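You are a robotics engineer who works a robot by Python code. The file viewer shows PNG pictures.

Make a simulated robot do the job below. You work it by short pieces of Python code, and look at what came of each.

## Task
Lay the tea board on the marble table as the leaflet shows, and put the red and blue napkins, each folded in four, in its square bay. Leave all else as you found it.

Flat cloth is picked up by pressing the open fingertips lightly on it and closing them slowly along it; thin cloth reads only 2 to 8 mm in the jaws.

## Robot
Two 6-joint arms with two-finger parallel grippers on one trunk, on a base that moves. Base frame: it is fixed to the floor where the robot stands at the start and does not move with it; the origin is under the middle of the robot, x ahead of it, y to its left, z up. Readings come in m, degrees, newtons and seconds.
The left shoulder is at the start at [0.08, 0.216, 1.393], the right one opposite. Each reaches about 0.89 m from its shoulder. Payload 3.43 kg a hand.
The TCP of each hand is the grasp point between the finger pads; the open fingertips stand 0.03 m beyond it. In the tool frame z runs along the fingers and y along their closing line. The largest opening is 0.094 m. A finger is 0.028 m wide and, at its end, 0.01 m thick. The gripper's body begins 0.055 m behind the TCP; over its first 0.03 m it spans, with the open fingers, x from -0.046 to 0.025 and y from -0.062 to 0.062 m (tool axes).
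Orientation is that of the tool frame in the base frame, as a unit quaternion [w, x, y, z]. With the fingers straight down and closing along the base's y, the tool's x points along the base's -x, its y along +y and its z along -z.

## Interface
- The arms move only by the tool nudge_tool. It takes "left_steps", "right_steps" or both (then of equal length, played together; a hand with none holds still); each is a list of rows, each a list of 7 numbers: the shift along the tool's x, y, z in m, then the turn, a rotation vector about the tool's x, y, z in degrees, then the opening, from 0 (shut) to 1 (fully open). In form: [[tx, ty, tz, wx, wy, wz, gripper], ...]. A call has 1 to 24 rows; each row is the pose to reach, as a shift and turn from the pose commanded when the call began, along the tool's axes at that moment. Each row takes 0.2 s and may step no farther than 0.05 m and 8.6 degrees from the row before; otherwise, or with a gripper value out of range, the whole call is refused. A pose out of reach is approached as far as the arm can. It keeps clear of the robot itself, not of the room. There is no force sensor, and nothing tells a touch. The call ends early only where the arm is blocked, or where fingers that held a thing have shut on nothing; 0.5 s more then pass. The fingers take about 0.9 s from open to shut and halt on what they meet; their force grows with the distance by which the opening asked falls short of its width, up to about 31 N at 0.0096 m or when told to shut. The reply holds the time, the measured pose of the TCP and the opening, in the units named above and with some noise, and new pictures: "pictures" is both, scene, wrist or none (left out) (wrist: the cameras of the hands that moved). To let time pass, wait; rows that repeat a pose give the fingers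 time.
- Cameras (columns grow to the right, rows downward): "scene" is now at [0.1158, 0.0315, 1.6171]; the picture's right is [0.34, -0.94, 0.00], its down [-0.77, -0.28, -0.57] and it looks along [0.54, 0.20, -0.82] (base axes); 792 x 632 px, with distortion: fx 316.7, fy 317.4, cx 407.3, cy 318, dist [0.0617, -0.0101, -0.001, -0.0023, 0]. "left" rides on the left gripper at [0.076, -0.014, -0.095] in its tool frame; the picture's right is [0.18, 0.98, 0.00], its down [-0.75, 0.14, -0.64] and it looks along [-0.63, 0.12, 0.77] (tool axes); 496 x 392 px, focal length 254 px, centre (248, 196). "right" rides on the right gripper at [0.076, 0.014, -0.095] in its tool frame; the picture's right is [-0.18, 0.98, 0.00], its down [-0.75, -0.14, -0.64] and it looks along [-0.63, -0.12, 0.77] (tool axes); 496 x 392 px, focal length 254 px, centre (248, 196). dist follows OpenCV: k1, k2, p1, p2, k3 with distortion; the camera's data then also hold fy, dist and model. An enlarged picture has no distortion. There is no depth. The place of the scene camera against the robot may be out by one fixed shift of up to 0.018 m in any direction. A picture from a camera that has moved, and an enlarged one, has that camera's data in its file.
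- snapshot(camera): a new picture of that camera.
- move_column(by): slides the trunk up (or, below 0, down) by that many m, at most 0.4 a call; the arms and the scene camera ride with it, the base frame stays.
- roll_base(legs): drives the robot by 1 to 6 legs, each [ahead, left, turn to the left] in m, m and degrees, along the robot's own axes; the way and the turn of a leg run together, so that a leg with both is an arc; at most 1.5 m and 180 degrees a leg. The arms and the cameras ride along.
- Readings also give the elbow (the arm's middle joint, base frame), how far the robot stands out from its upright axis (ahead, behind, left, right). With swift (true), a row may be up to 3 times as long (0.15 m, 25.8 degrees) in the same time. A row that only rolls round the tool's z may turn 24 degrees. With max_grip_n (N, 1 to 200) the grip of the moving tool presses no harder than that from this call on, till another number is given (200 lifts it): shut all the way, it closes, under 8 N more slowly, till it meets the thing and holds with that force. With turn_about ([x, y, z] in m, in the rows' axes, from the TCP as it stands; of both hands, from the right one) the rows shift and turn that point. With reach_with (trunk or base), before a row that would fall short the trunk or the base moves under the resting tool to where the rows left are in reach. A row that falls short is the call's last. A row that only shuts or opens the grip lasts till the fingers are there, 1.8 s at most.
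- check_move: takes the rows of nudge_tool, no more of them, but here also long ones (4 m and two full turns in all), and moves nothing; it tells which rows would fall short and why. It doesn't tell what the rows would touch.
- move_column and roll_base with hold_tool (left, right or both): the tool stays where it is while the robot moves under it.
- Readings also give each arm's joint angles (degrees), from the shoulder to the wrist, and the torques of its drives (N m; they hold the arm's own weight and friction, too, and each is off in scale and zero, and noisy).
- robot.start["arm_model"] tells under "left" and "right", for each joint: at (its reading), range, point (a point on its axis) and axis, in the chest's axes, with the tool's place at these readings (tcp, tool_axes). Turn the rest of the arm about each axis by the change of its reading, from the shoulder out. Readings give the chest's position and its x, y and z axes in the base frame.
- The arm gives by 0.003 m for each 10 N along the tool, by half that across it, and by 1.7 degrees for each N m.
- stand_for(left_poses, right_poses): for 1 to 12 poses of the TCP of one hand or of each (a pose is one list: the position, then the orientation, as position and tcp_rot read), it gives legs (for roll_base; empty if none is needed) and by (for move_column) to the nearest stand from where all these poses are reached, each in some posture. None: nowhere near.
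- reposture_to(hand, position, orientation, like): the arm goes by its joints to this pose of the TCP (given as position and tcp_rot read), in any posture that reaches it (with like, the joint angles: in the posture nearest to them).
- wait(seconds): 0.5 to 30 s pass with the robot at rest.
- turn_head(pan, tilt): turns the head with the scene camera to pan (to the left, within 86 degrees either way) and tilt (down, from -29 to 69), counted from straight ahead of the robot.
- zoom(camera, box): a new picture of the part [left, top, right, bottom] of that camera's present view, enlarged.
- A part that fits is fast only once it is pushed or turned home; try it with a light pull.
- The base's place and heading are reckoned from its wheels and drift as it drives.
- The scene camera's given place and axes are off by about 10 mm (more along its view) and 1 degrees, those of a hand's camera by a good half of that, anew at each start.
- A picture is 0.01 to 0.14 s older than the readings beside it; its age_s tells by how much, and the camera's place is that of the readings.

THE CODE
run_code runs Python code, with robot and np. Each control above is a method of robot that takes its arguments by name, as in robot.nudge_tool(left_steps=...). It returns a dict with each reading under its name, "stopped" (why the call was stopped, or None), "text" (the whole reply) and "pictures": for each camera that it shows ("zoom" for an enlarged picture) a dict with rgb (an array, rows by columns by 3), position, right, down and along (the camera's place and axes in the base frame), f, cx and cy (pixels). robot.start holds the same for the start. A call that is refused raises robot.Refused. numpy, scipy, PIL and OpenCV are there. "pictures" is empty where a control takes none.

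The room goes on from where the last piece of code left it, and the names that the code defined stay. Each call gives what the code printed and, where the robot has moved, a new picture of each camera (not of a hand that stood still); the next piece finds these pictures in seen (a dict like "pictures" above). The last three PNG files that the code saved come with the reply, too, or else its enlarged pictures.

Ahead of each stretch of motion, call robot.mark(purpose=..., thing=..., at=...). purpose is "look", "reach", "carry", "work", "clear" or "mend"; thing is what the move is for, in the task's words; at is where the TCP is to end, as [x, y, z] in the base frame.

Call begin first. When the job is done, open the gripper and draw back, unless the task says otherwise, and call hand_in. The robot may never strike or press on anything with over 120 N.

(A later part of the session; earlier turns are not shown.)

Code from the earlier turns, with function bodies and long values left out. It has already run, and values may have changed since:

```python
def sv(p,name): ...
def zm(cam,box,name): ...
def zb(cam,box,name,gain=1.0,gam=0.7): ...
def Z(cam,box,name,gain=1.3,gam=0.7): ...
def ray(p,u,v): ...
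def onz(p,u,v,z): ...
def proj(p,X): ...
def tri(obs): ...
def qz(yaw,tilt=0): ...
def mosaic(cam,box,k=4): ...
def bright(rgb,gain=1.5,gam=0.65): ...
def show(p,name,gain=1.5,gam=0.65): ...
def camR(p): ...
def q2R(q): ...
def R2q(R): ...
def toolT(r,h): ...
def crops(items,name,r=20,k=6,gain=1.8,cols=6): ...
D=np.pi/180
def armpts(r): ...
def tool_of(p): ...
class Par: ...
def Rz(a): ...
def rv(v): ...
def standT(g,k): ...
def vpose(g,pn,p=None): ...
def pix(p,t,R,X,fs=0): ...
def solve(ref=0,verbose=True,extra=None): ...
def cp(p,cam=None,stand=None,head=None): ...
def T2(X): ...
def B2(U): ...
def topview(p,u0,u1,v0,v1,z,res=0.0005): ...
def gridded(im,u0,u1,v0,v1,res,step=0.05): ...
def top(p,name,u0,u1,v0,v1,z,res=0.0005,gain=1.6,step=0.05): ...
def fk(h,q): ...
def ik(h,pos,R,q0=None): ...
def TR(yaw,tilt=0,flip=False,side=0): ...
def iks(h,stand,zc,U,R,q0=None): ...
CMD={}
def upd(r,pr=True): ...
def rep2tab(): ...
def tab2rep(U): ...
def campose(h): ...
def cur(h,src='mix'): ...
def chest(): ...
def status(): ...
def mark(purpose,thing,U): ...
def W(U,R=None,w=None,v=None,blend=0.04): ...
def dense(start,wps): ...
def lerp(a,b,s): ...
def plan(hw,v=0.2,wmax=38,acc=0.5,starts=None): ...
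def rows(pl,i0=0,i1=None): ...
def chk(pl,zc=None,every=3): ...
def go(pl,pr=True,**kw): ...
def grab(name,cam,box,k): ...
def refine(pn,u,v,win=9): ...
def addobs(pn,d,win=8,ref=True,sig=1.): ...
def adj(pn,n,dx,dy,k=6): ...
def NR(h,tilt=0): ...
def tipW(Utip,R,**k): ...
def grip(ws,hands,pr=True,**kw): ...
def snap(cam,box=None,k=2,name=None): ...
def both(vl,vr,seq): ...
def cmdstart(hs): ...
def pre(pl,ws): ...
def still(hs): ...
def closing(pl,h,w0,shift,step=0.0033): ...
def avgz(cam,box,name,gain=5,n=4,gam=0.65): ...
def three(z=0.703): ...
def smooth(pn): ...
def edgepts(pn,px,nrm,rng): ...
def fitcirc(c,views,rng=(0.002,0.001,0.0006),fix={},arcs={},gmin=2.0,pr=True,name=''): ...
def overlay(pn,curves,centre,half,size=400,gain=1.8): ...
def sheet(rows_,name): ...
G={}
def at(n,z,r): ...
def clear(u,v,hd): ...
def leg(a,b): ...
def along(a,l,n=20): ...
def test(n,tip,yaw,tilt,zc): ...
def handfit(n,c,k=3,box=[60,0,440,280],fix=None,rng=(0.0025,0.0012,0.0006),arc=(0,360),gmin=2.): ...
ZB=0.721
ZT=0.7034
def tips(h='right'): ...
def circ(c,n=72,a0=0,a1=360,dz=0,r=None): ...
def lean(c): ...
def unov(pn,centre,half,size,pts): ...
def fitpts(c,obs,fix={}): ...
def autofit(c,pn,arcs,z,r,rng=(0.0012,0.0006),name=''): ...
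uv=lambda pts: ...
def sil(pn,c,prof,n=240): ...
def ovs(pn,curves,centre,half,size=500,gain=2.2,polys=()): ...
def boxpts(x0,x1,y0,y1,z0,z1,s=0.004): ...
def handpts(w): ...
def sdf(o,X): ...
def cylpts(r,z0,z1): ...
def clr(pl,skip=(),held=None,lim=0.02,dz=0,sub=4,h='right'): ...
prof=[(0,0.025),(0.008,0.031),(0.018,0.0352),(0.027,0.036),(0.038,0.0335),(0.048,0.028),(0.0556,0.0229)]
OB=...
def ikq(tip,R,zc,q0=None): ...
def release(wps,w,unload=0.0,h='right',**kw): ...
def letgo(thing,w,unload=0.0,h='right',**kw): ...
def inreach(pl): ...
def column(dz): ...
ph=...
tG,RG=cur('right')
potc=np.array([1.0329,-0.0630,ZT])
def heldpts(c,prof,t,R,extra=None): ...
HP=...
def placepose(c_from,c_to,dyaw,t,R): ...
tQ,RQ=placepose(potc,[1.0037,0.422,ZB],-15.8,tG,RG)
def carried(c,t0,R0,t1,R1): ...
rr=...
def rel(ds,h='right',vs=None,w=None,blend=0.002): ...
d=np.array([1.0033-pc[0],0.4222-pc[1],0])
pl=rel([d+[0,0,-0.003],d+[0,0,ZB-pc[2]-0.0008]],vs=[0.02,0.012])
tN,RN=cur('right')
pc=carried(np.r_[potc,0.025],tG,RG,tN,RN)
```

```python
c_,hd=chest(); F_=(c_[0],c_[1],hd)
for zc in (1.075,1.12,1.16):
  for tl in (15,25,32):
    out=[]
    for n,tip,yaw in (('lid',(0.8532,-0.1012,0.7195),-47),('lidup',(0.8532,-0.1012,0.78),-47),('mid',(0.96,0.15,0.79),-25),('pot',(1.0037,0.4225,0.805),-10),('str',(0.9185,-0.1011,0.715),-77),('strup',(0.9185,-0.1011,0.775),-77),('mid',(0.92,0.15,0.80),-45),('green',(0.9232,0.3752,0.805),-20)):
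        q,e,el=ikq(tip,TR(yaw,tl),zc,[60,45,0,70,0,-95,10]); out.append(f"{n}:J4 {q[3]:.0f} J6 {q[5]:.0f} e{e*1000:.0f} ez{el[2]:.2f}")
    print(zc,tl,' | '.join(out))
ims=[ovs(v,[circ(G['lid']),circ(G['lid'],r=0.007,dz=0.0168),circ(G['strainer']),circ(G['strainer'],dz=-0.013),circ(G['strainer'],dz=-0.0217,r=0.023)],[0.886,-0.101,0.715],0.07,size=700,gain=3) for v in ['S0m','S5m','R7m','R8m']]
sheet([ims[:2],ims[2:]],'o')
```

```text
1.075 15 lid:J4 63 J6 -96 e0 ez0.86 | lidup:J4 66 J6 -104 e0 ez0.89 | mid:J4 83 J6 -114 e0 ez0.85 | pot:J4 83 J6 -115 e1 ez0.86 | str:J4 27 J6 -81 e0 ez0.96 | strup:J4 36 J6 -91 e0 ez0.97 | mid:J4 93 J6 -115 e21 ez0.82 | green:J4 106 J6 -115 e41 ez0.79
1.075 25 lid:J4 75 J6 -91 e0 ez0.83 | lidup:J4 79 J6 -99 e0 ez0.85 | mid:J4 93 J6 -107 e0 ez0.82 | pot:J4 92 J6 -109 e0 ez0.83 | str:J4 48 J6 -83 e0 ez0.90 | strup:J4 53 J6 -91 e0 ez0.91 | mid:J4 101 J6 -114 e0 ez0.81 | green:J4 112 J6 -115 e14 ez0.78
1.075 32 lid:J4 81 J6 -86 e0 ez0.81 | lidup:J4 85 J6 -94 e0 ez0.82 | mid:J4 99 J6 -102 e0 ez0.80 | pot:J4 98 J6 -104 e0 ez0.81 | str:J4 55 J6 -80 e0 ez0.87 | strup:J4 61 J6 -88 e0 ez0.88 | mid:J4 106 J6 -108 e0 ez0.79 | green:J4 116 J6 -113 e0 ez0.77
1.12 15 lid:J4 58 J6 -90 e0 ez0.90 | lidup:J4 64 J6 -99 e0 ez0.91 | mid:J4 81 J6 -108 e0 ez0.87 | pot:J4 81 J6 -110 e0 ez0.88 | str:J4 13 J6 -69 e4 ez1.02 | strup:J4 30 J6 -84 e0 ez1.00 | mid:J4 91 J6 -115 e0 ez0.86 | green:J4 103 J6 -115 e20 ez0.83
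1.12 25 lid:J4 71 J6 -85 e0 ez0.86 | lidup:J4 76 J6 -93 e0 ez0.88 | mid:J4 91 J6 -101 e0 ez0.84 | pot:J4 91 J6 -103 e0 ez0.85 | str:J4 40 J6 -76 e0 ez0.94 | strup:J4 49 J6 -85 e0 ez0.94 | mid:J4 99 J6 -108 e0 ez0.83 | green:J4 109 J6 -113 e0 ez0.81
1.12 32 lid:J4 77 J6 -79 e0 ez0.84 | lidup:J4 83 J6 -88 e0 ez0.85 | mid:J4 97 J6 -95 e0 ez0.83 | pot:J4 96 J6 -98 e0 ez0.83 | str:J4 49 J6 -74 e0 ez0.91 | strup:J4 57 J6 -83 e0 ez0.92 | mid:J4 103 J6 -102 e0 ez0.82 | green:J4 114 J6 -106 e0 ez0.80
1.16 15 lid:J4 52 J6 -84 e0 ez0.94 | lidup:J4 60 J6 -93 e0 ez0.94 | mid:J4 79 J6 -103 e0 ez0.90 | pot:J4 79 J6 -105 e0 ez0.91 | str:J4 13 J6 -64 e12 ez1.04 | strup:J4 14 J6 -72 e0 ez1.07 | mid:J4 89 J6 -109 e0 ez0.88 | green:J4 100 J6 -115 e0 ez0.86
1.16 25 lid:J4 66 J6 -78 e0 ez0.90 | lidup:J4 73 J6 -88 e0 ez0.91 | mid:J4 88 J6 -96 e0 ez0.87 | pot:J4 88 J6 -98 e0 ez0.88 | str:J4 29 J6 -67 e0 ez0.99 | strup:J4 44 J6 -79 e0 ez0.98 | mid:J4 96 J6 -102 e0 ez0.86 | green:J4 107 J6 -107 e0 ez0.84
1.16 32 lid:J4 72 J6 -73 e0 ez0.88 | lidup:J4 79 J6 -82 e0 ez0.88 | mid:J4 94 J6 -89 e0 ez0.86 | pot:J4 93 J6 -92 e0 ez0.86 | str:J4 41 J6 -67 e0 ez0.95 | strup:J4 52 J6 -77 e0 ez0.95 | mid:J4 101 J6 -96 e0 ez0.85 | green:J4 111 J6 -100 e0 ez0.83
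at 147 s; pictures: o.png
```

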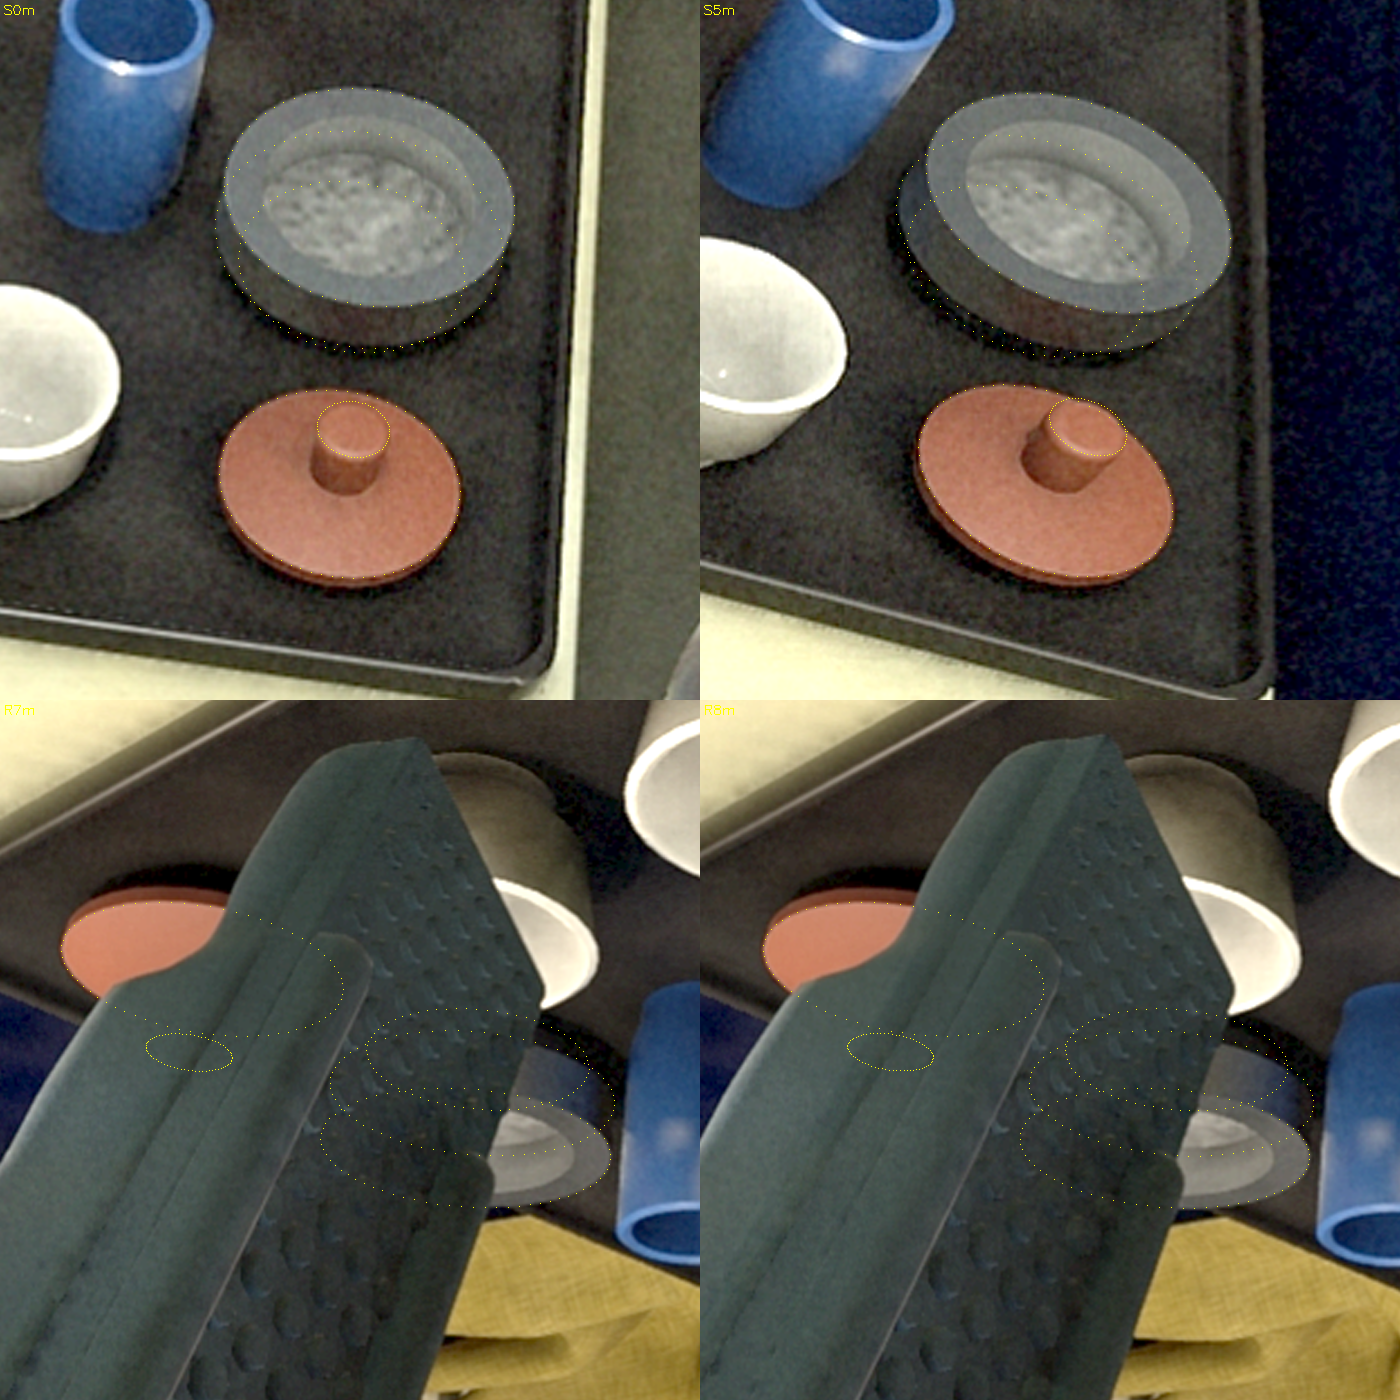

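```python
OB['pot']=('c',1.0036,0.4225,0.036,ZB,0.7766); OB['spout']=('c',1.0036,0.472,0.010,0.733,0.777); OB['handle']=('c',1.0036,0.376,0.013,0.738,0.773)
t,R_=cur('right'); clr([(t+d,R_,0.084) for d in (np.zeros(3),np.array([0,0,0.067]))],sub=20,lim=0.015)
letgo('teapot',0.084)
mark('clear','teapot',t+[0,0,0.067])
column(0.067); status()
Rl=TR(-47,20); dirl=np.array([np.cos(-47*D),np.sin(-47*D),0]); tipL=np.array([0.8532,-0.1012,0.7195])+0.003*dirl
preL=tipL-0.035*Rl[:,2]
tp=tips()
pl=plan({'right':[tipW(tp+[-0.005,-0.02,0.03],TR(-58,32),w=0.08,v=0.15,blend=0.03),tipW([0.95,0.28,0.825],TR(-52,28),w=0.06,v=0.23,blend=0.06),tipW(preL+[0,0.03,0.03],Rl,w=0.036,v=0.23,blend=0.03),tipW(preL,Rl,w=0.034,v=0.12)]})
clr(pl); chk(pl)
clr([(tipL-0.03*Rl[:,2]+d,Rl,0.034) for d in (-0.035*Rl[:,2],np.zeros(3))],sub=10)
```

```text
clear: [('board', 'fp', np.float64(3.9), np.float64(0.0)), ('board', 'fm', np.float64(4.6), np.float64(0.0)), ('pot', 'fp', np.float64(5.3), np.float64(0.0)), ('green', 'fm', np.float64(5.7), np.float64(0.0)), ('pot', 'fm', np.float64(6.4), np.float64(0.0)), ('spout', 'fp', np.float64(8.1), np.float64(0.0)), ('spout', 'body', np.float64(13.1), np.float64(0.0))]
t 148.9 chest [0.1767 0.469  1.1419] 46.13
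  left [0.34   0.9722 0.8275] read-cam [ 0.9 -0.9 -0.9] z [ 0.421  0.427 -0.8  ] y [0.557 0.574 0.6  ] w 0.0605 q [3.3, -0.5, 0.0, 138.6, 2.5, -101.3, -92.6] tq [1.03, 7.75, 1.0, 8.07, 0.07, 0.86, 0.07]
  right [0.9989 0.4287 0.8242] read-cam [-0.2 -0.2  1.3] z [ 0.275 -0.504 -0.819] y [ 0.873  0.488 -0.007] w 0.0842 q [30.6, 42.2, 0.0, 71.8, -34.9, -102.4, 64.9] tq [-0.24, 22.52, -0.33, 6.96, -0.66, 0.09, 0.03]
  clear: [('pot', 'fp', np.float64(15.7), np.float64(0.0)), ('green', 'fm', np.float64(16.2), np.float64(0.0)), ('pot', 'fm', np.float64(17.1), np.float64(0.0)), ('w3', 'fp', np.float64(18.5), np.float64(16.0))]
right 16 rows
   2 [0.976 0.369 0.854] [38, 38, 0, 86, -29, -108, 51] 0.0 elbow [0.638 0.414 0.881]
   5 [0.929 0.247 0.846] [53, 31, 0, 99, -20, -109, 35] 0.0 elbow [0.606 0.351 0.852]
   8 [0.892 0.122 0.832] [69, 31, 0, 98, -11, -106, 21] 0.0 elbow [0.588 0.292 0.85 ]
   11 [ 0.856 -0.003  0.817] [84, 36, 0, 87, -4, -101, 9] 0.0 elbow [0.578 0.229 0.869]
   14 [ 0.84  -0.083  0.785] [91, 41, 0, 71, -1, -92, 2] 0.0 elbow [0.575 0.188 0.894]
   15 [ 0.84  -0.087  0.781] [92, 42, 0, 69, 0, -91, 1] 0.0 elbow [0.575 0.186 0.895]
every row is in reach
  clear: [('lid', 'fp', np.float64(1.6), np.float64(1.0)), ('lid', 'fm', np.float64(1.6), np.float64(1.0)), ('strainer', 'fp', np.float64(6.1), np.float64(1.0)), ('trayN', 'fm', np.float64(9.8), np.float64(1.0)), ('knob', 'fm', np.float64(10.0), np.float64(0.9)), ('knob', 'fp', np.float64(10.0), np.float64(0.9)), ('trayfloor', 'fp', np.float64(11.4), np.float64(1.0)), ('trayfloor', 'fm', np.float64(11.4), np.float64(1.0)), ('w3', 'fp', np.float64(12.7), np.float64(1.0)), ('trayR', 'fm', np.float64(13.3), np.float64(1.0)), ('table', 'fp', np.float64(16.1), np.float64(1.0)), ('table', 'fm', np.float64(16.1), np.float64(1.0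))]
at 149 s; pictures: scene, right, left
```

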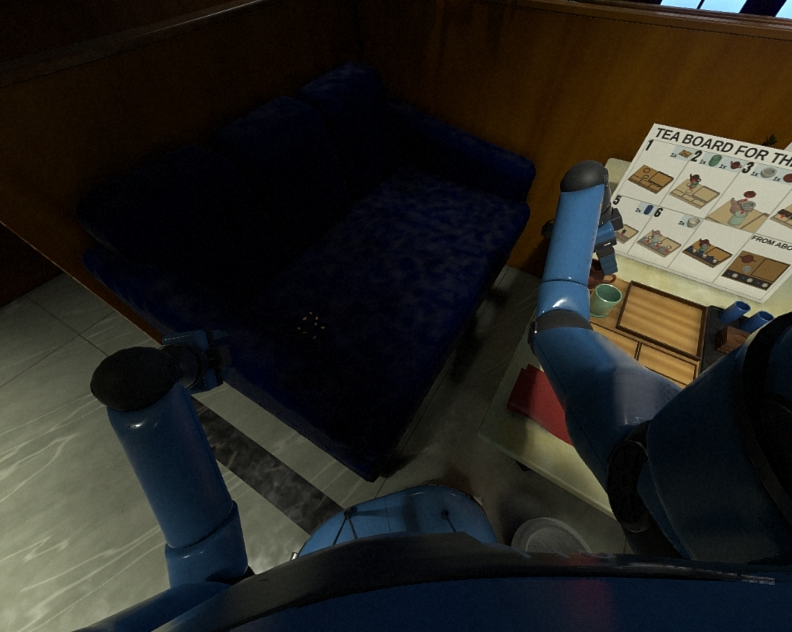

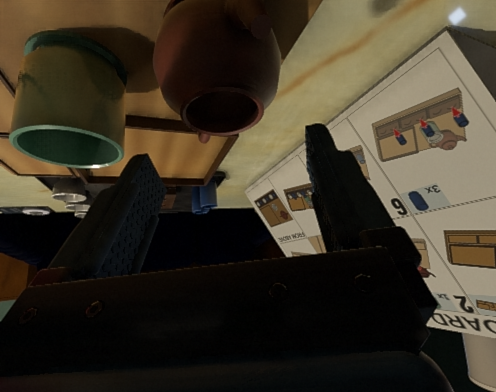

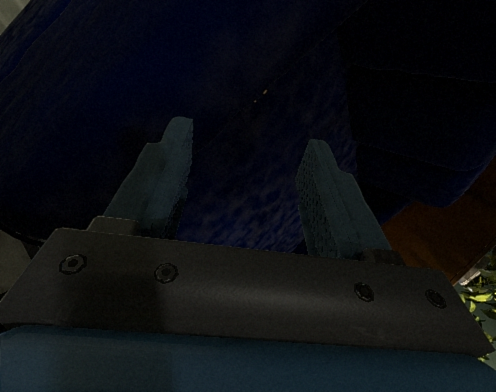

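```python
grab('Hr','right',[0,0,320,200],3)
potH=fitcirc([1.0036,0.4225,0.7766,0.0229],['Hr'],rng=(0.0015,0.0008),fix={2:0.7766,3:0.0229},name='pot rim H',gmin=1)
grH=fitcirc([0.9232,0.3752,0.781,0.028],['Hr'],rng=(0.0015,0.0008),fix={2:0.781,3:0.028},name='green rim H',gmin=1)
mark('reach','teapot lid',preL-0.03*Rl[:,2])
r=go(pl)
grab('Hl','right',[60,0,440,230],3)
grab('SB2','scene',[515,235,735,385],5)
lidH=fitcirc(G['lid'],['Hl'],rng=(0.002,0.001),fix={2:0.7132,3:0.0236},name='lid H',gmin=1)
knH=fitcirc([lidH[0],lidH[1],0.730,0.007],['Hl'],rng=(0.001,0.0006),fix={2:0.730,3:0.007},name='knob H',gmin=1)
potS=fitcirc([1.0076,0.4225,0.7766,0.0229],['SB2'],rng=(0.002,0.001,0.0006),fix={2:0.7766,3:0.0229},name='pot rim S',gmin=1)
ims=[ovs('Hr',[circ(potH),circ(grH)],[0.97,0.4,0.77],0.09,size=700,gain=3),ovs('Hl',[circ(lidH),circ(knH)],[0.8532,-0.1012,0.72],0.05,size=700,gain=3)]
sheet([ims,[ovs('SB2',[circ(potS)],[0.97,0.41,0.75],0.1,size=700,gain=2.2)]],'o')
```

```text
pot rim H [1.0028 0.4227 0.7766 0.0229] [(70, 0.05)]
green rim H [0.9227 0.376  0.781  0.028 ] [(72, 0.13)]
t 152.9 chest [0.1766 0.4688 1.1419] 46.13
  left [0.3399 0.9722 0.8281] read-cam [ 1.1 -0.8 -0.7] z [ 0.421  0.428 -0.8  ] y [0.557 0.574 0.6  ] w 0.0605 q [3.3, -0.4, 0.0, 138.6, 2.5, -101.4, -92.6] tq [0.83, 7.51, 0.79, 7.3, 0.0, 0.9, 0.1]
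  right [ 0.841  -0.0877  0.7798] read-cam [-0.1  0.   1.2] z [ 0.237 -0.247 -0.939] y [0.73  0.684 0.004] w 0.0353 q [91.8, 41.8, 0.0, 68.9, -0.2, -90.7, 1.2] tq [-0.4, 22.5, -0.3, 6.71, -0.01, 0.38, 0.1]
  err right [ 1.  -0.6 -0.7] [ 0.13 -0.2   0.13]
lid H [ 0.853  -0.1015  0.7132  0.0236] [(68, 0.07)]
knob H [ 0.8527 -0.1007  0.73    0.007 ] [(58, 0.11)]
pot rim S [1.0078 0.4232 0.7766 0.0229] [(71, 0.02)]
at 153 s; pictures: scene, right, o.png
```

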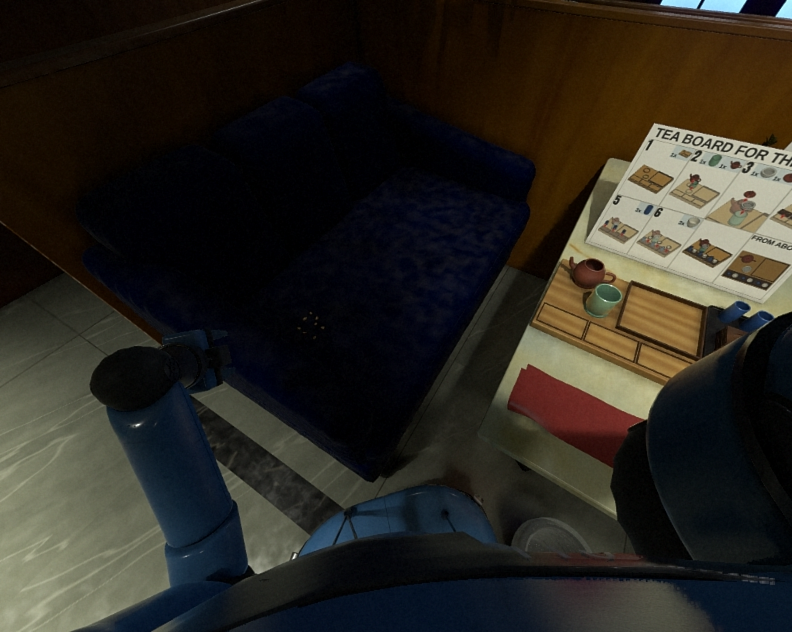

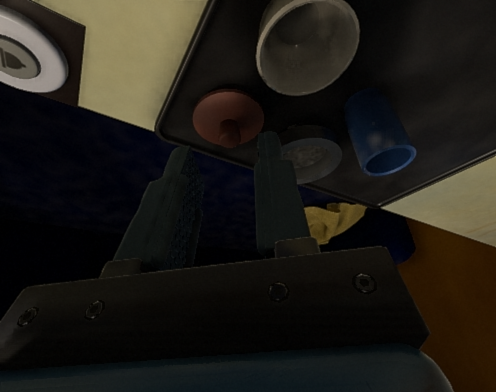

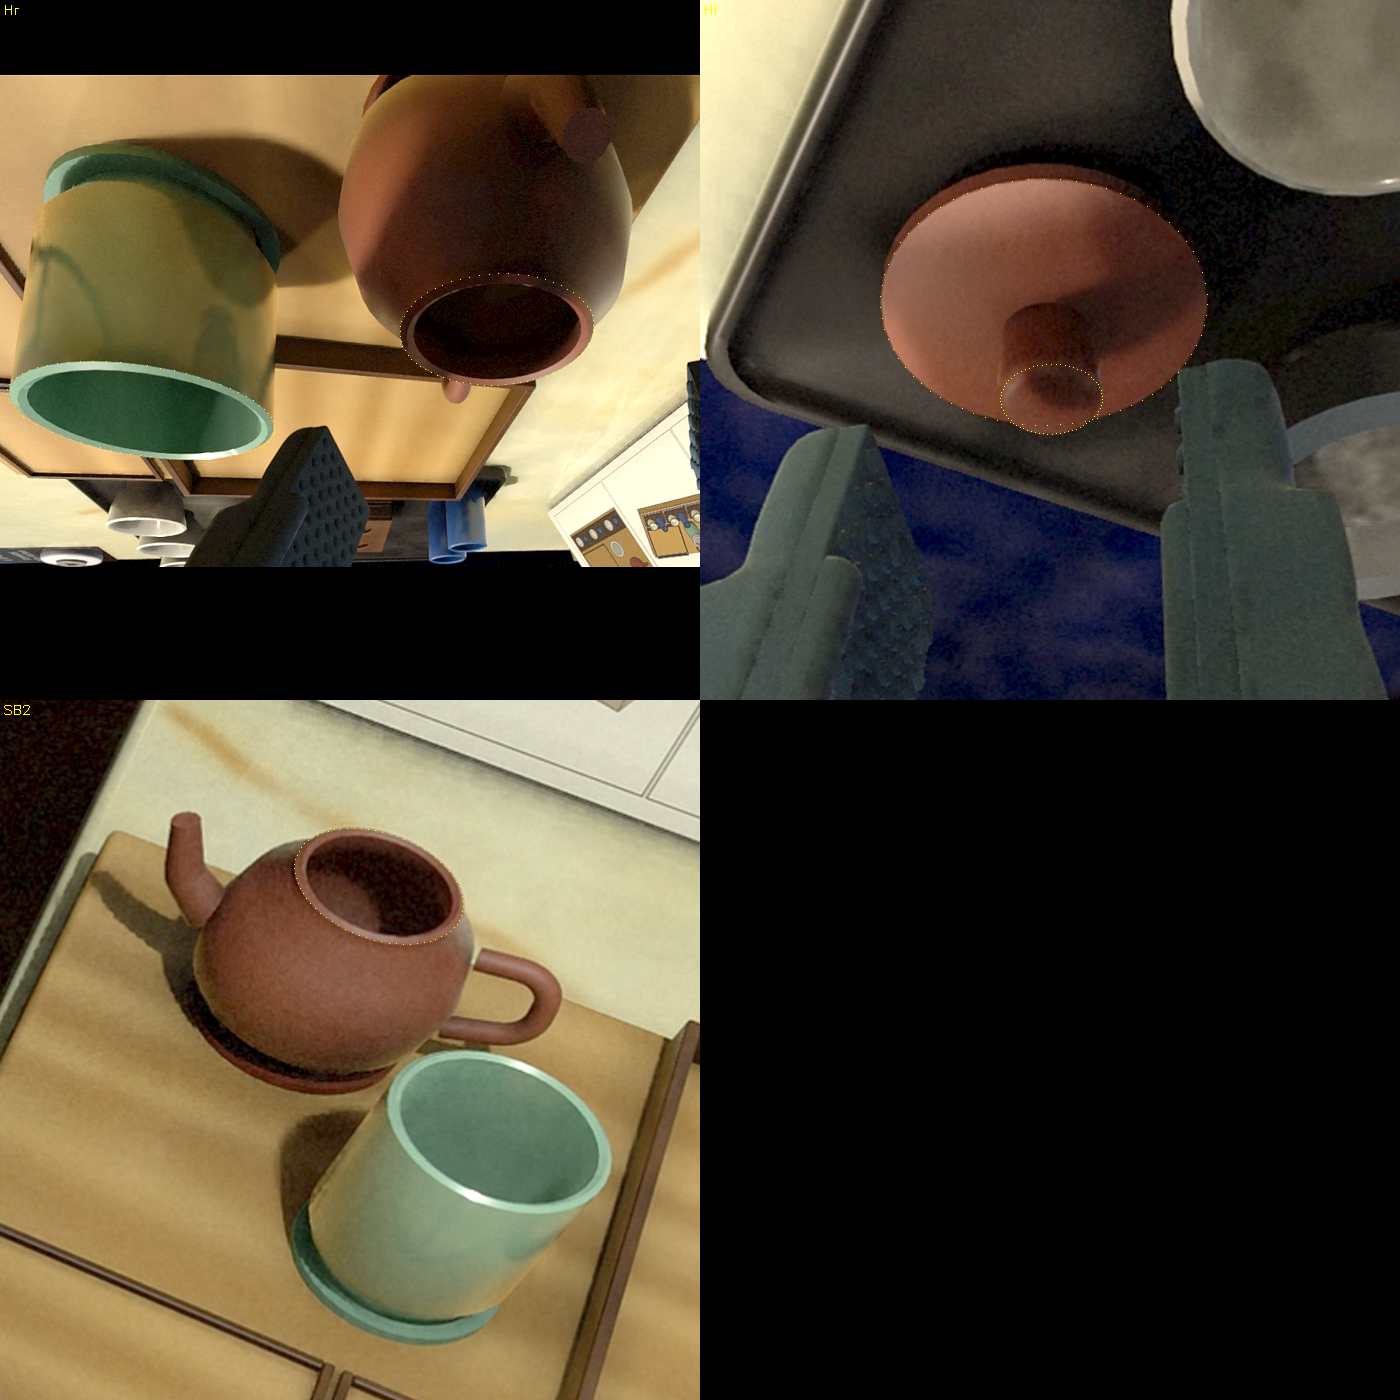

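```python
for dz in (0,0.002,0.004):
    pass
kb=[np.array([knH[0],knH[1],z,0.007]) for z in (0.7132,0.7162)]
ims=[ovs('Hl',[circ(k,n=30)for k in kb],[0.8532,-0.1012,0.718],0.02,size=600,gain=4),ovs('S5m',[circ(k+[0.0004,-0.0004,0,0],n=30)for k in kb],[0.8532,-0.1012,0.718],0.02,size=600,gain=2)]
sheet([ims],'o')
potc2=np.array([1.0028,0.4227]); sp=unov('SB2',[0.97,0.41,0.75],0.1,700,[(186,120)])[0]
X=T2(onz(cp('SB2'),sp[0],sp[1],0.757+ZB-ZT)); print(X, np.degrees(np.arctan2(X[1]-potS[1],X[0]-potS[0])))
```

```text
[1.0078 0.477  0.7746] 89.97911053740326
at 153 s; pictures: o.png
```

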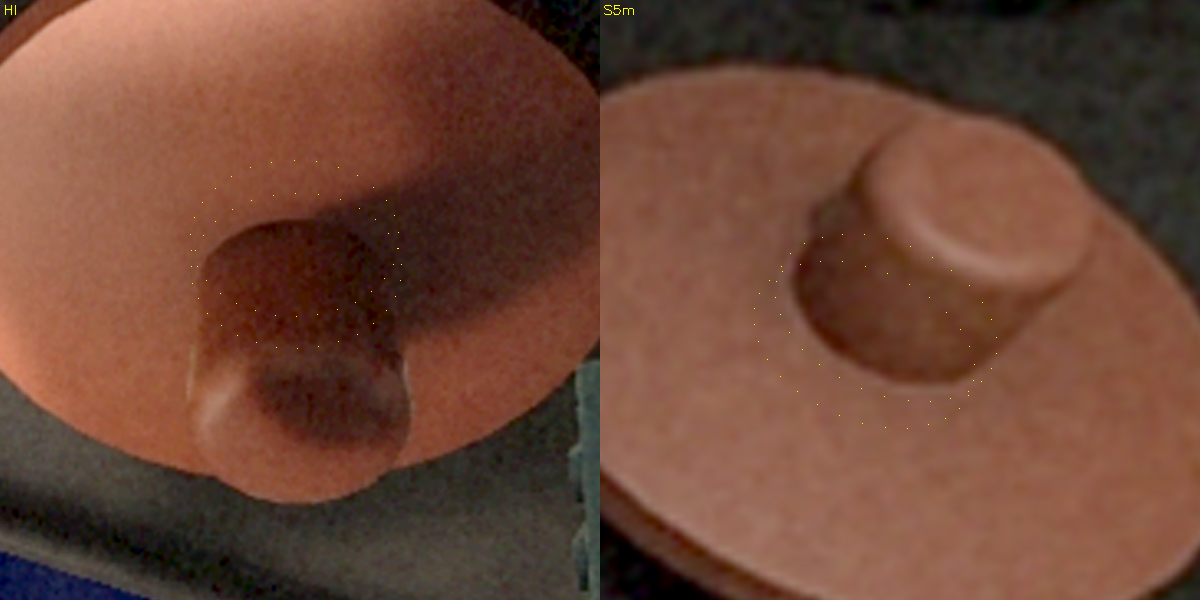

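```python
lidc=np.array([0.8529,-0.1011,0.7132])
tipL=np.array([lidc[0],lidc[1],0.7222])+0.0015*dirl
pl=plan({'right':[tipW(tipL,Rl,w=0.028,v=0.07)]})
mark('reach','teapot lid',tipL-0.03*Rl[:,2])
r=go(pl); print(tips(),tipL)
t,R_=cur('right'); print('knob in tool',R_.T@(np.array([lidc[0],lidc[1],0.727])-t))
grab('Hl1','right',[120,60,360,260],3)
r=grip([0.0],['right'],max_grip_n=20)
grab('Hl2','right',[120,60,360,260],3)
tG,RG=cur('right')
l1=fitcirc(lidH,['Hl1'],rng=(0.0015,0.0008),fix={2:0.7132,3:0.0236},name='lid open',gmin=1,arcs={'Hl1':(60,210)})
l2=fitcirc(lidH,['Hl2'],rng=(0.0015,0.0008),fix={2:0.7132,3:0.0236},name='lid shut',gmin=1,arcs={'Hl2':(60,210)})
sheet([[ovs('Hl1',[circ(l1),circ(knH)],[0.8532,-0.1012,0.72],0.04,size=700,gain=4),ovs('Hl2',[circ(l2)],[0.8532,-0.1012,0.72],0.04,size=700,gain=4)]],'o')
```

```text
t 154.3 chest [0.1765 0.4688 1.1419] 46.13
  left [0.3399 0.9722 0.8281] read-cam [ 1.  -0.8 -0.7] z [ 0.421  0.428 -0.8  ] y [0.557 0.574 0.6  ] w 0.0605 q [3.3, -0.4, 0.0, 138.6, 2.5, -101.4, -92.6] tq [0.94, 7.4, 1.0, 7.4, 0.07, 0.9, 0.0]
  right [ 0.8474 -0.0938  0.7501] read-cam [-0.1 -0.1  1.2] z [ 0.229 -0.251 -0.94 ] y [ 0.73   0.684 -0.005] w 0.0274 q [91.6, 42.5, 0.0, 62.2, -0.8, -84.8, 1.3] tq [-0.28, 21.99, -0.29, 7.12, -0.01, 0.34, 0.09]
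  err right [ 0.5  0.9 -0.3] [-0.09  0.28  0.13]
[ 0.8543 -0.1013  0.7218] [ 0.8539 -0.1022  0.7222]
knob in tool [-0.0007 -0.0009  0.0248]
t 155.6 chest [0.1766 0.4689 1.1419] 46.13
  left [0.3399 0.9722 0.8281] read-cam [ 1.  -0.8 -0.8] z [ 0.421  0.428 -0.8  ] y [0.557 0.574 0.6  ] w 0.0605 q [3.3, -0.4, 0.0, 138.6, 2.5, -101.4, -92.6] tq [0.81, 7.37, 0.73, 7.71, 0.07, 0.88, 0.01]
  right [ 0.847  -0.0941  0.7502] read-cam [-0.  -0.1  1.2] z [ 0.229 -0.251 -0.94 ] y [ 0.73   0.684 -0.005] w 0.0133 q [91.6, 42.5, 0.0, 62.2, -0.7, -84.8, 1.2] tq [0.23, 21.95, -0.34, 6.79, -0.03, 0.21, 0.03]
lid open [ 0.8529 -0.1013  0.7132  0.0236] [(69, 0.03)]
lid shut [ 0.8535 -0.1014  0.7132  0.0236] [(69, 0.03)]
at 156 s; pictures: scene, right, o.png
```

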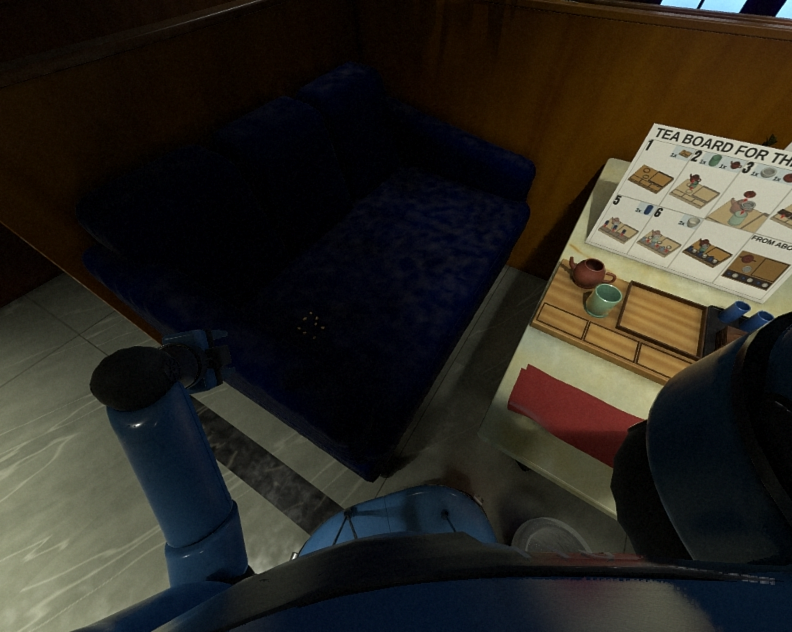

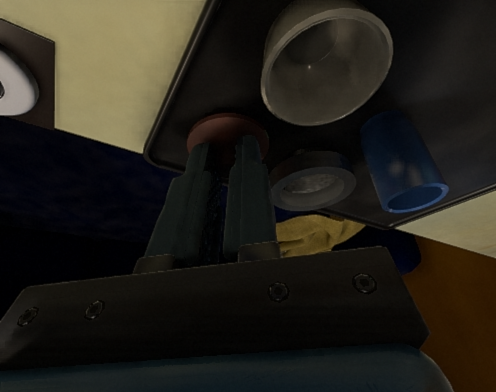

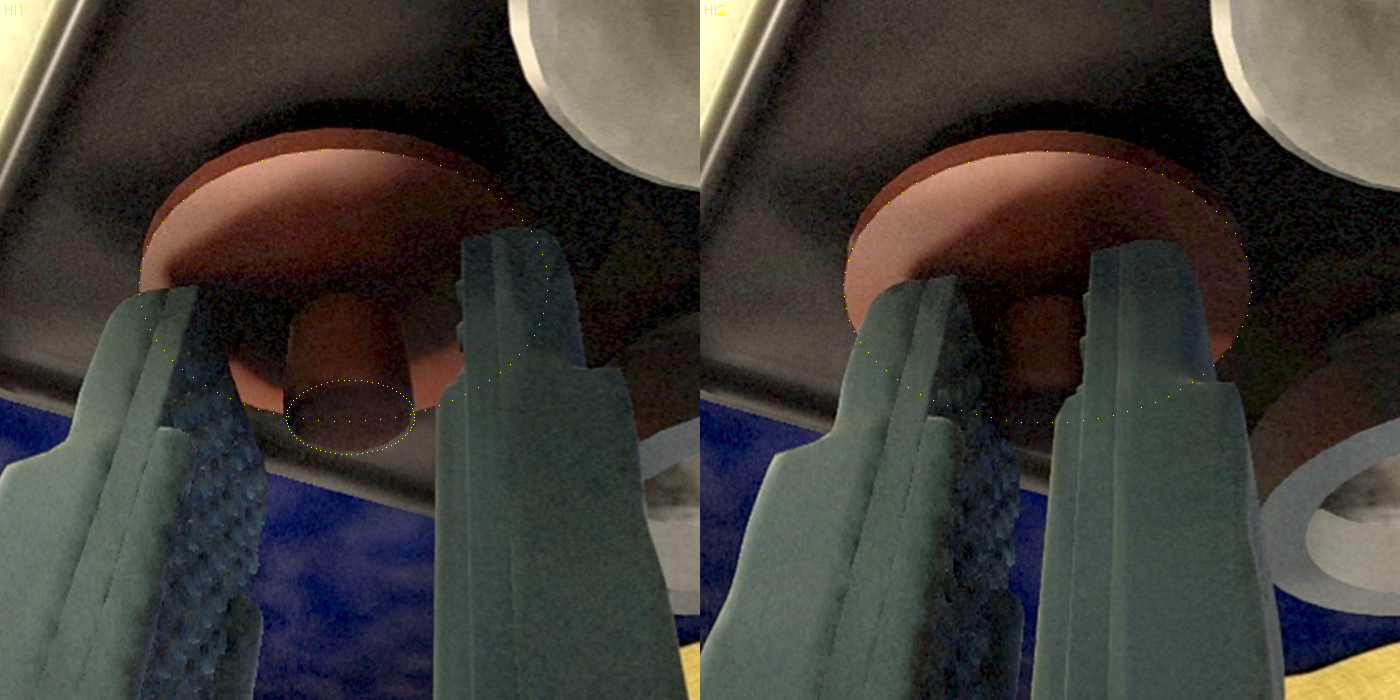

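```python
grab('Hs0','right',[250,0,480,230],3)
stH=fitcirc(G['strainer'],['Hs0'],rng=(0.0015,0.0008),fix={2:0.7251,3:0.029},name='strainer H',gmin=0.7)
b3H=fitcirc(G['b3'],['Hs0'],rng=(0.0015,0.0008),fix={2:0.7534,3:0.015},name='b3 H',gmin=0.7)
lidc=np.array([l2[0],l2[1],0.7132])
OB.pop('lid'); OB.pop('knob')
HL=heldpts(lidc,[(0,0.0236),(-0.003,0.0236),(-0.0098,0.018)],tG,RG)
tQ,RQ=placepose(lidc,[1.0030,0.4226,0.7796],30,tG,RG)
pl=plan({'right':[W(tG+[0,0,0.07],RG,v=0.15,blend=0.025),W(tQ+[-0.012,-0.10,0.03],RQ,v=0.23,blend=0.05),W(tQ+[0,0,0.024],RQ,v=0.12,blend=0.012),W(tQ+[0,0,0.012],RQ,v=0.06)]})
clr(pl,held=HL)
if inreach(pl):
    mark('carry','lid onto the teapot',tQ)
    r=go(pl)
    grab('Hl3','right',[100,20,380,260],3)
    tN,RN=cur('right'); lc=carried(np.r_[lidc,0.0236],tG,RG,tN,RN); print(lc,lean(lc))
    l3=fitcirc(lc[:4],['Hl3'],rng=(0.0015,0.0008),fix={2:lc[2],3:0.0236},name='lid',gmin=1,arcs={'Hl3':(90,240)})
    p3=fitcirc(potH,['Hl3'],rng=(0.0015,0.0008),fix={2:0.7766,3:0.0229},name='pot',gmin=1,arcs={'Hl3':(100,230)})
    sheet([[ovs('Hl3',[circ(l3),circ(p3),circ(p3,r=0.0198)],[1.003,0.4226,0.785],0.04,size=900,gain=3)]],'o')
```

```text
strainer H [ 0.918  -0.1013  0.7251  0.029 ] [(71, 0.05)]
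b3 H [ 0.931  -0.0494  0.7534  0.015 ] [(71, 0.09)]
  clear: [('trayfloor', 'held', np.float64(0.0), np.float64(0.0)), ('table', 'held', np.float64(4.7), np.float64(0.0)), ('pot', 'held', np.float64(5.2), np.float64(18.0)), ('trayR', 'held', np.float64(12.0), np.float64(0.0)), ('strainer', 'held', np.float64(12.4), np.float64(0.0)), ('trayN', 'held', np.float64(12.9), np.float64(0.0)), ('trayfloor', 'fp', np.float64(13.8), np.float64(0.0)), ('trayfloor', 'fm', np.float64(13.9), np.float64(0.0)), ('handle', 'held', np.float64(17.9), np.float64(18.0)), ('table', 'fp', np.float64(18.5), np.float64(0.0)), ('table', 'fm', np.float64(18.6), np.float64(0.0)), ('pot', 'fp', np.float64(19.0), np.float64(18.0)), ('pot', 'fm', np.float64(19.1), np.float64(18.0)), ('strainer', 'fp', np.float64(19.3), np.float64(0.0)), ('spout', 'held', np.float64(19.6), np.float64(18.0))]
t 159.6 chest [0.1767 0.4687 1.1419] 46.13
  left [0.34   0.9721 0.8282] read-cam [ 1.1 -0.8 -0.8] z [ 0.421  0.428 -0.8  ] y [0.557 0.574 0.6  ] w 0.0605 q [3.3, -0.4, 0.0, 138.6, 2.5, -101.4, -92.6] tq [0.83, 7.74, 0.89, 7.7, 0.03, 0.94, 0.09]
  right [0.9948 0.4254 0.8295] read-cam [ 0.1 -0.2  1.2] z [ 0.331 -0.103 -0.938] y [ 0.291  0.957 -0.002] w 0.0133 q [38.8, 38.9, 0.0, 83.7, -8.6, -103.9, 20.8] tq [0.26, 20.79, -0.41, 6.86, -0.03, 0.37, 0.06]
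  err right [ 1.1 -0.2  0.9] [ 0.04 -0.43 -0.08]
[ 1.0043  0.4224  0.7926  0.0236 -0.0008 -0.0001] [-0.4 -0. ]
lid [1.0041 0.4225 0.7926 0.0236] [(70, 0.07)]
pot [1.0023 0.4228 0.7766 0.0229] [(72, 0.01)]
at 160 s; pictures: scene, right, o.png
```

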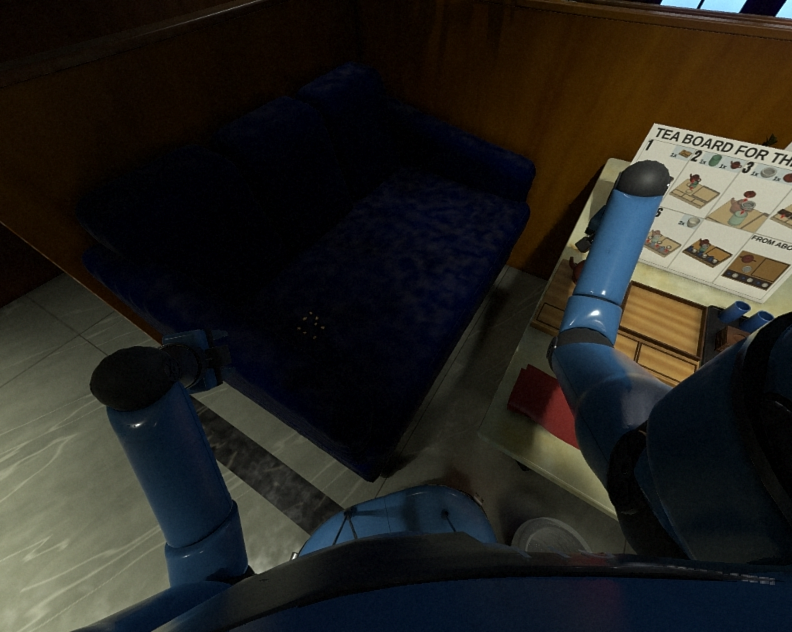

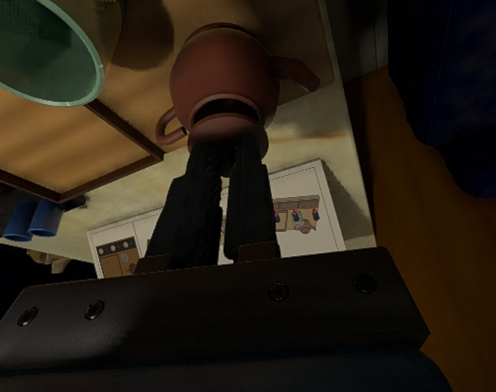

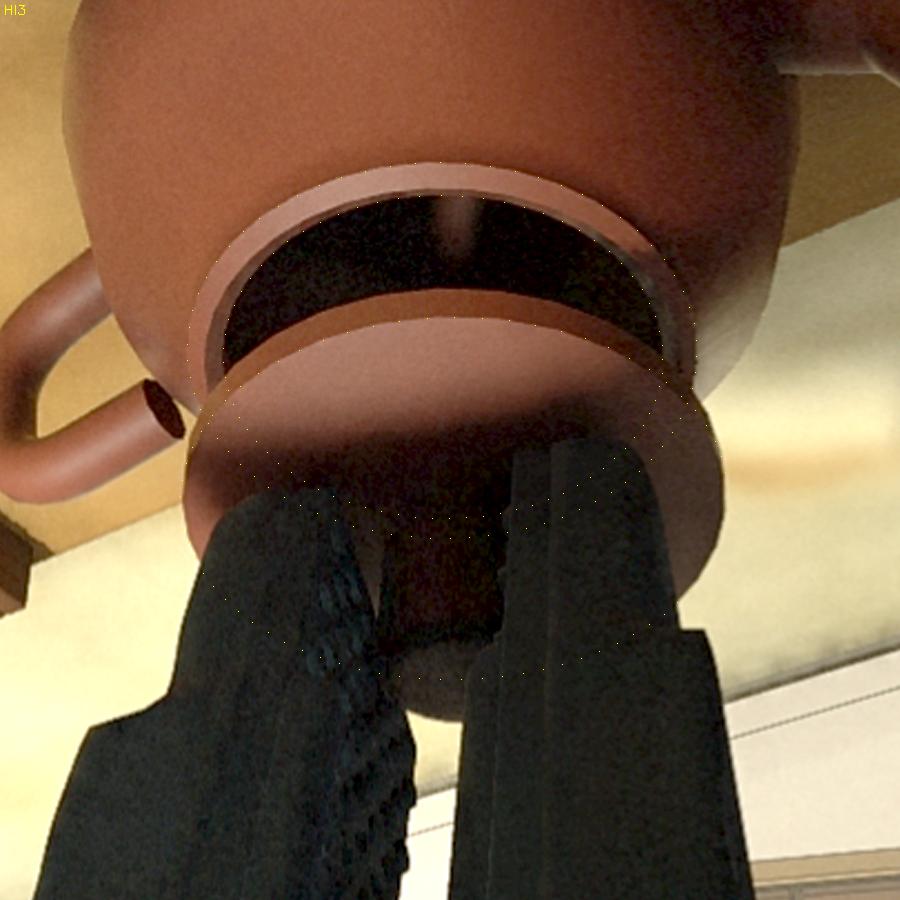

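```python
d=np.array([1.0024-1.0041,0.4228-0.4225,0])
pl=rel([d+[0,0,-0.003],d+[0,0,0.7796-lc[2]-0.0006]],vs=[0.02,0.014])
mark('carry','lid onto the teapot',pl['path']['right'][-1][0])
r=go(pl)
grab('Hl4','right',[100,20,380,260],3)
tN,RN=cur('right'); lc=carried(np.r_[lidc,0.0236],tG,RG,tN,RN); print(lc,lean(lc))
l3=fitcirc(lc[:4],['Hl4'],rng=(0.0015,0.0008),fix={2:lc[2],3:0.0236},name='lid',gmin=1,arcs={'Hl4':(90,240)})
sheet([[ovs('Hl4',[circ(l3),circ(p3)],[1.003,0.4226,0.78],0.04,size=900,gain=3)]],'o')
```

```text
t 160.8 chest [0.1766 0.4689 1.1419] 46.13
  left [0.3399 0.9722 0.8281] read-cam [ 1.1 -0.8 -0.8] z [ 0.421  0.427 -0.8  ] y [0.557 0.574 0.6  ] w 0.0605 q [3.3, -0.4, 0.0, 138.6, 2.5, -101.4, -92.6] tq [0.69, 7.55, 0.83, 7.62, 0.05, 0.89, 0.07]
  right [0.9932 0.4252 0.8167] read-cam [ 0.1 -0.1  1.1] z [ 0.332 -0.103 -0.938] y [ 0.291  0.957 -0.002] w 0.0133 q [38.8, 37.8, 0.0, 83.3, -8.5, -102.4, 21.0] tq [0.1, 20.28, -0.37, 6.01, -0.04, 0.37, 0.08]
  err right [ 0.1 -0.4  0.8] [-0.01 -0.03  0.01]
[ 1.0028  0.4222  0.7798  0.0236 -0.0008 -0.0001] [-0.5 -0. ]
lid [1.0026 0.4224 0.7798 0.0236] [(69, 0.07)]
at 161 s; pictures: scene, right, o.png
```

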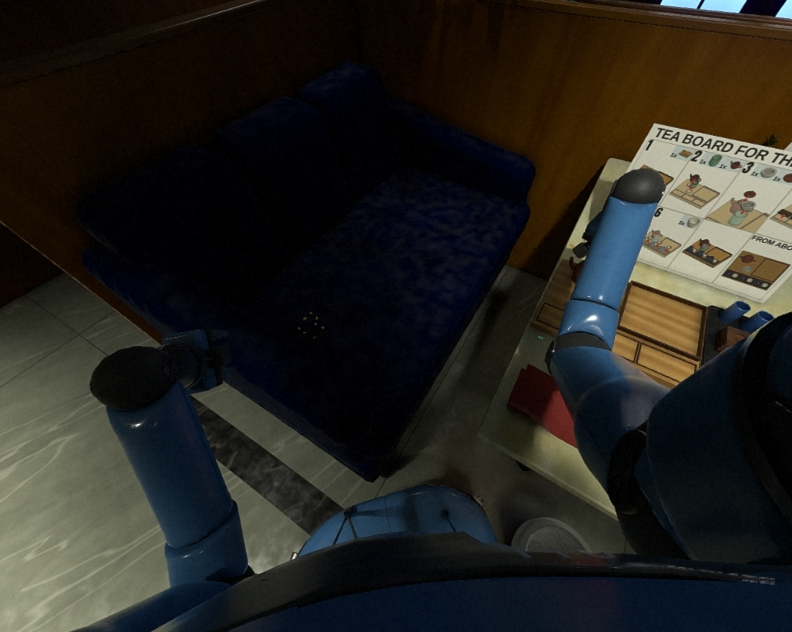

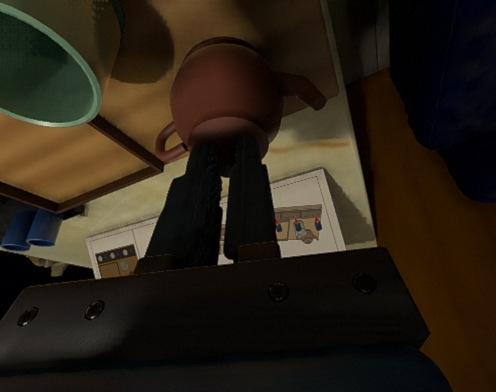

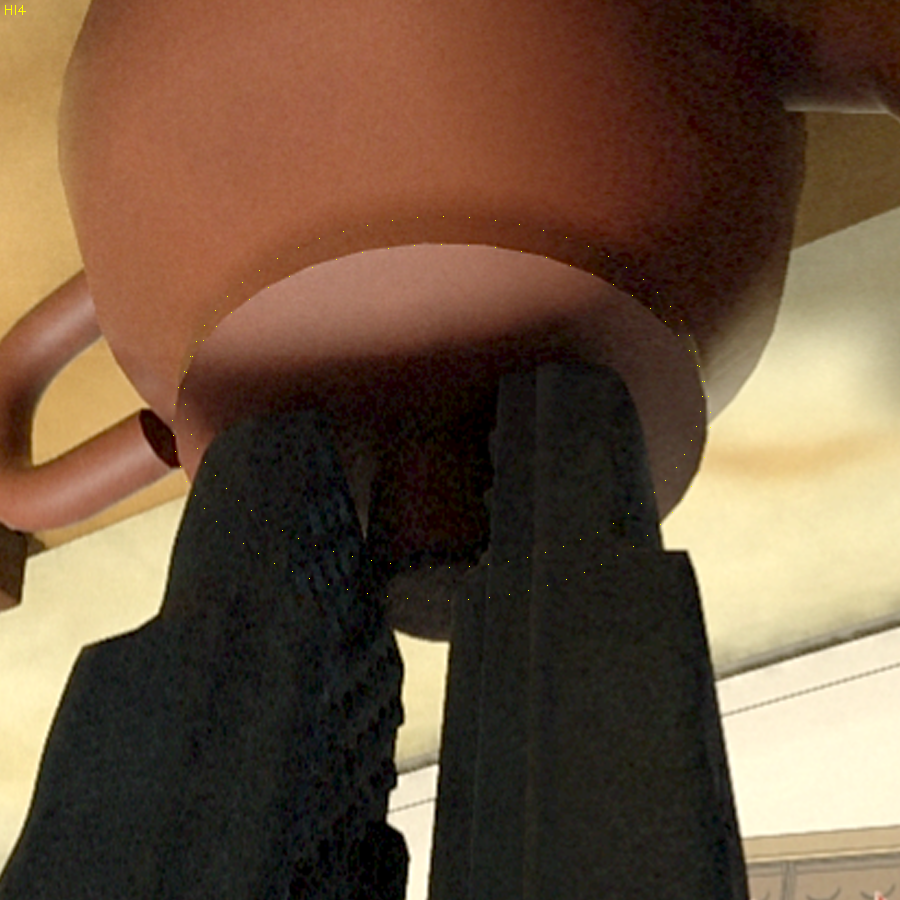

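```python
OB['lid']=('c',1.0026,0.4225,0.0236,0.7766,0.785); OB['knob']=('c',1.0026,0.4225,0.007,0.7766,0.7966)
OB['b3']=('c',0.931,-0.0494,0.015,ZT,0.7535); stc=np.array([0.918,-0.1012,0.7251])
def mind(tip,R,ws,names):
    out={}
    for w in ws:
        for pn,X in handpts(w).items():
            Y=X@R.T+np.array(tip)-0.03*R[:,2]
            for n in names: out[n]=min(out.get(n,9),sdf(OB[n],Y).min())
    return {n:round(v*1000,1) for n,v in out.items()}
for yaw in (-77,-85,-92):
    for tl in (18,22,26):
        R_=TR(yaw,tl); dr=np.array([np.cos(yaw*D),np.sin(yaw*D),0]); tip=np.array([stc[0],stc[1],0.7155])+0.003*dr
        print(yaw,tl,mind(tip,R_,(0.056,0.068,0.078),['b3','w3','trayR','trayfloor']),[ikq(tip,R_,zc,[85,50,0,50,0,-80,30])[:2] for zc in (1.142,)],ikq((0.9227,0.376,0.80),TR(-15,tl),1.142,[45,30,0,100,0,-105,10])[:2])
```

```text
-77 18 {'b3': np.float64(8.6), 'w3': np.float64(39.6), 'trayR': np.float64(11.9), 'trayfloor': np.float64(7.9)} [(array([ 85.,  67.,   0.,  13., -12., -65.,  42.]), np.float64(0.0036))] (array([  44.,   28.,    0.,  104.,   -6., -114.,   14.]), np.float64(0.0))
-77 22 {'b3': np.float64(5.5), 'w3': np.float64(37.0), 'trayR': np.float64(12.7), 'trayfloor': np.float64(7.0)} [(array([ 84.,  60.,   0.,  26., -15., -69.,  42.]), np.float64(0.0))] (array([  43.,   26.,    0.,  107.,   -7., -111.,   14.]), np.float64(0.0))
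-77 26 {'b3': np.float64(2.0), 'w3': np.float64(34.1), 'trayR': np.float64(13.6), 'trayfloor': np.float64(6.1)} [(array([ 83.,  55.,   0.,  36., -17., -71.,  43.]), np.float64(0.0))] (array([  43.,   23.,    0.,  109.,   -8., -108.,   14.]), np.float64(0.0))
-85 18 {'b3': np.float64(13.2), 'w3': np.float64(32.6), 'trayR': np.float64(17.3), 'trayfloor': np.float64(7.9)} [(array([ 84.,  67.,   0.,  13., -14., -66.,  51.]), np.float64(0.0083))] (array([  44.,   28.,    0.,  104.,   -6., -114.,   14.]), np.float64(0.0))
-85 22 {'b3': np.float64(10.0), 'w3': np.float64(30.1), 'trayR': np.float64(18.0), 'trayfloor': np.float64(7.0)} [(array([ 83.,  66.,   0.,  13., -18., -64.,  54.]), np.float64(0.0022))] (array([  43.,   26.,    0.,  107.,   -7., -111.,   14.]), np.float64(0.0))
-85 26 {'b3': np.float64(6.8), 'w3': np.float64(27.4), 'trayR': np.float64(18.8), 'trayfloor': np.float64(6.1)} [(array([ 82.,  60.,   0.,  26., -21., -69.,  54.]), np.float64(0.0))] (array([  43.,   23.,    0.,  109.,   -8., -108.,   14.]), np.float64(0.0))
-92 18 {'b3': np.float64(17.4), 'w3': np.float64(26.5), 'trayR': np.float64(19.6), 'trayfloor': np.float64(7.9)} [(array([ 84.,  67.,   0.,  13., -15., -67.,  59.]), np.float64(0.0129))] (array([  44.,   28.,    0.,  104.,   -6., -114.,   14.]), np.float64(0.0))
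-92 22 {'b3': np.float64(14.5), 'w3': np.float64(24.2), 'trayR': np.float64(20.3), 'trayfloor': np.float64(7.0)} [(array([ 83.,  66.,   0.,  13., -19., -66.,  61.]), np.float64(0.008))] (array([  43.,   26.,    0.,  107.,   -7., -111.,   14.]), np.float64(0.0))
-92 26 {'b3': np.float64(11.5), 'w3': np.float64(21.9), 'trayR': np.float64(21.0), 'trayfloor': np.float64(6.1)} [(array([ 81.,  66.,   0.,  13., -24., -65.,  64.]), np.float64(0.0036))] (array([  43.,   23.,    0.,  109.,   -8., -108.,   14.]), np.float64(0.0))
at 161 s; pictures: none, as the robot has not moved
```

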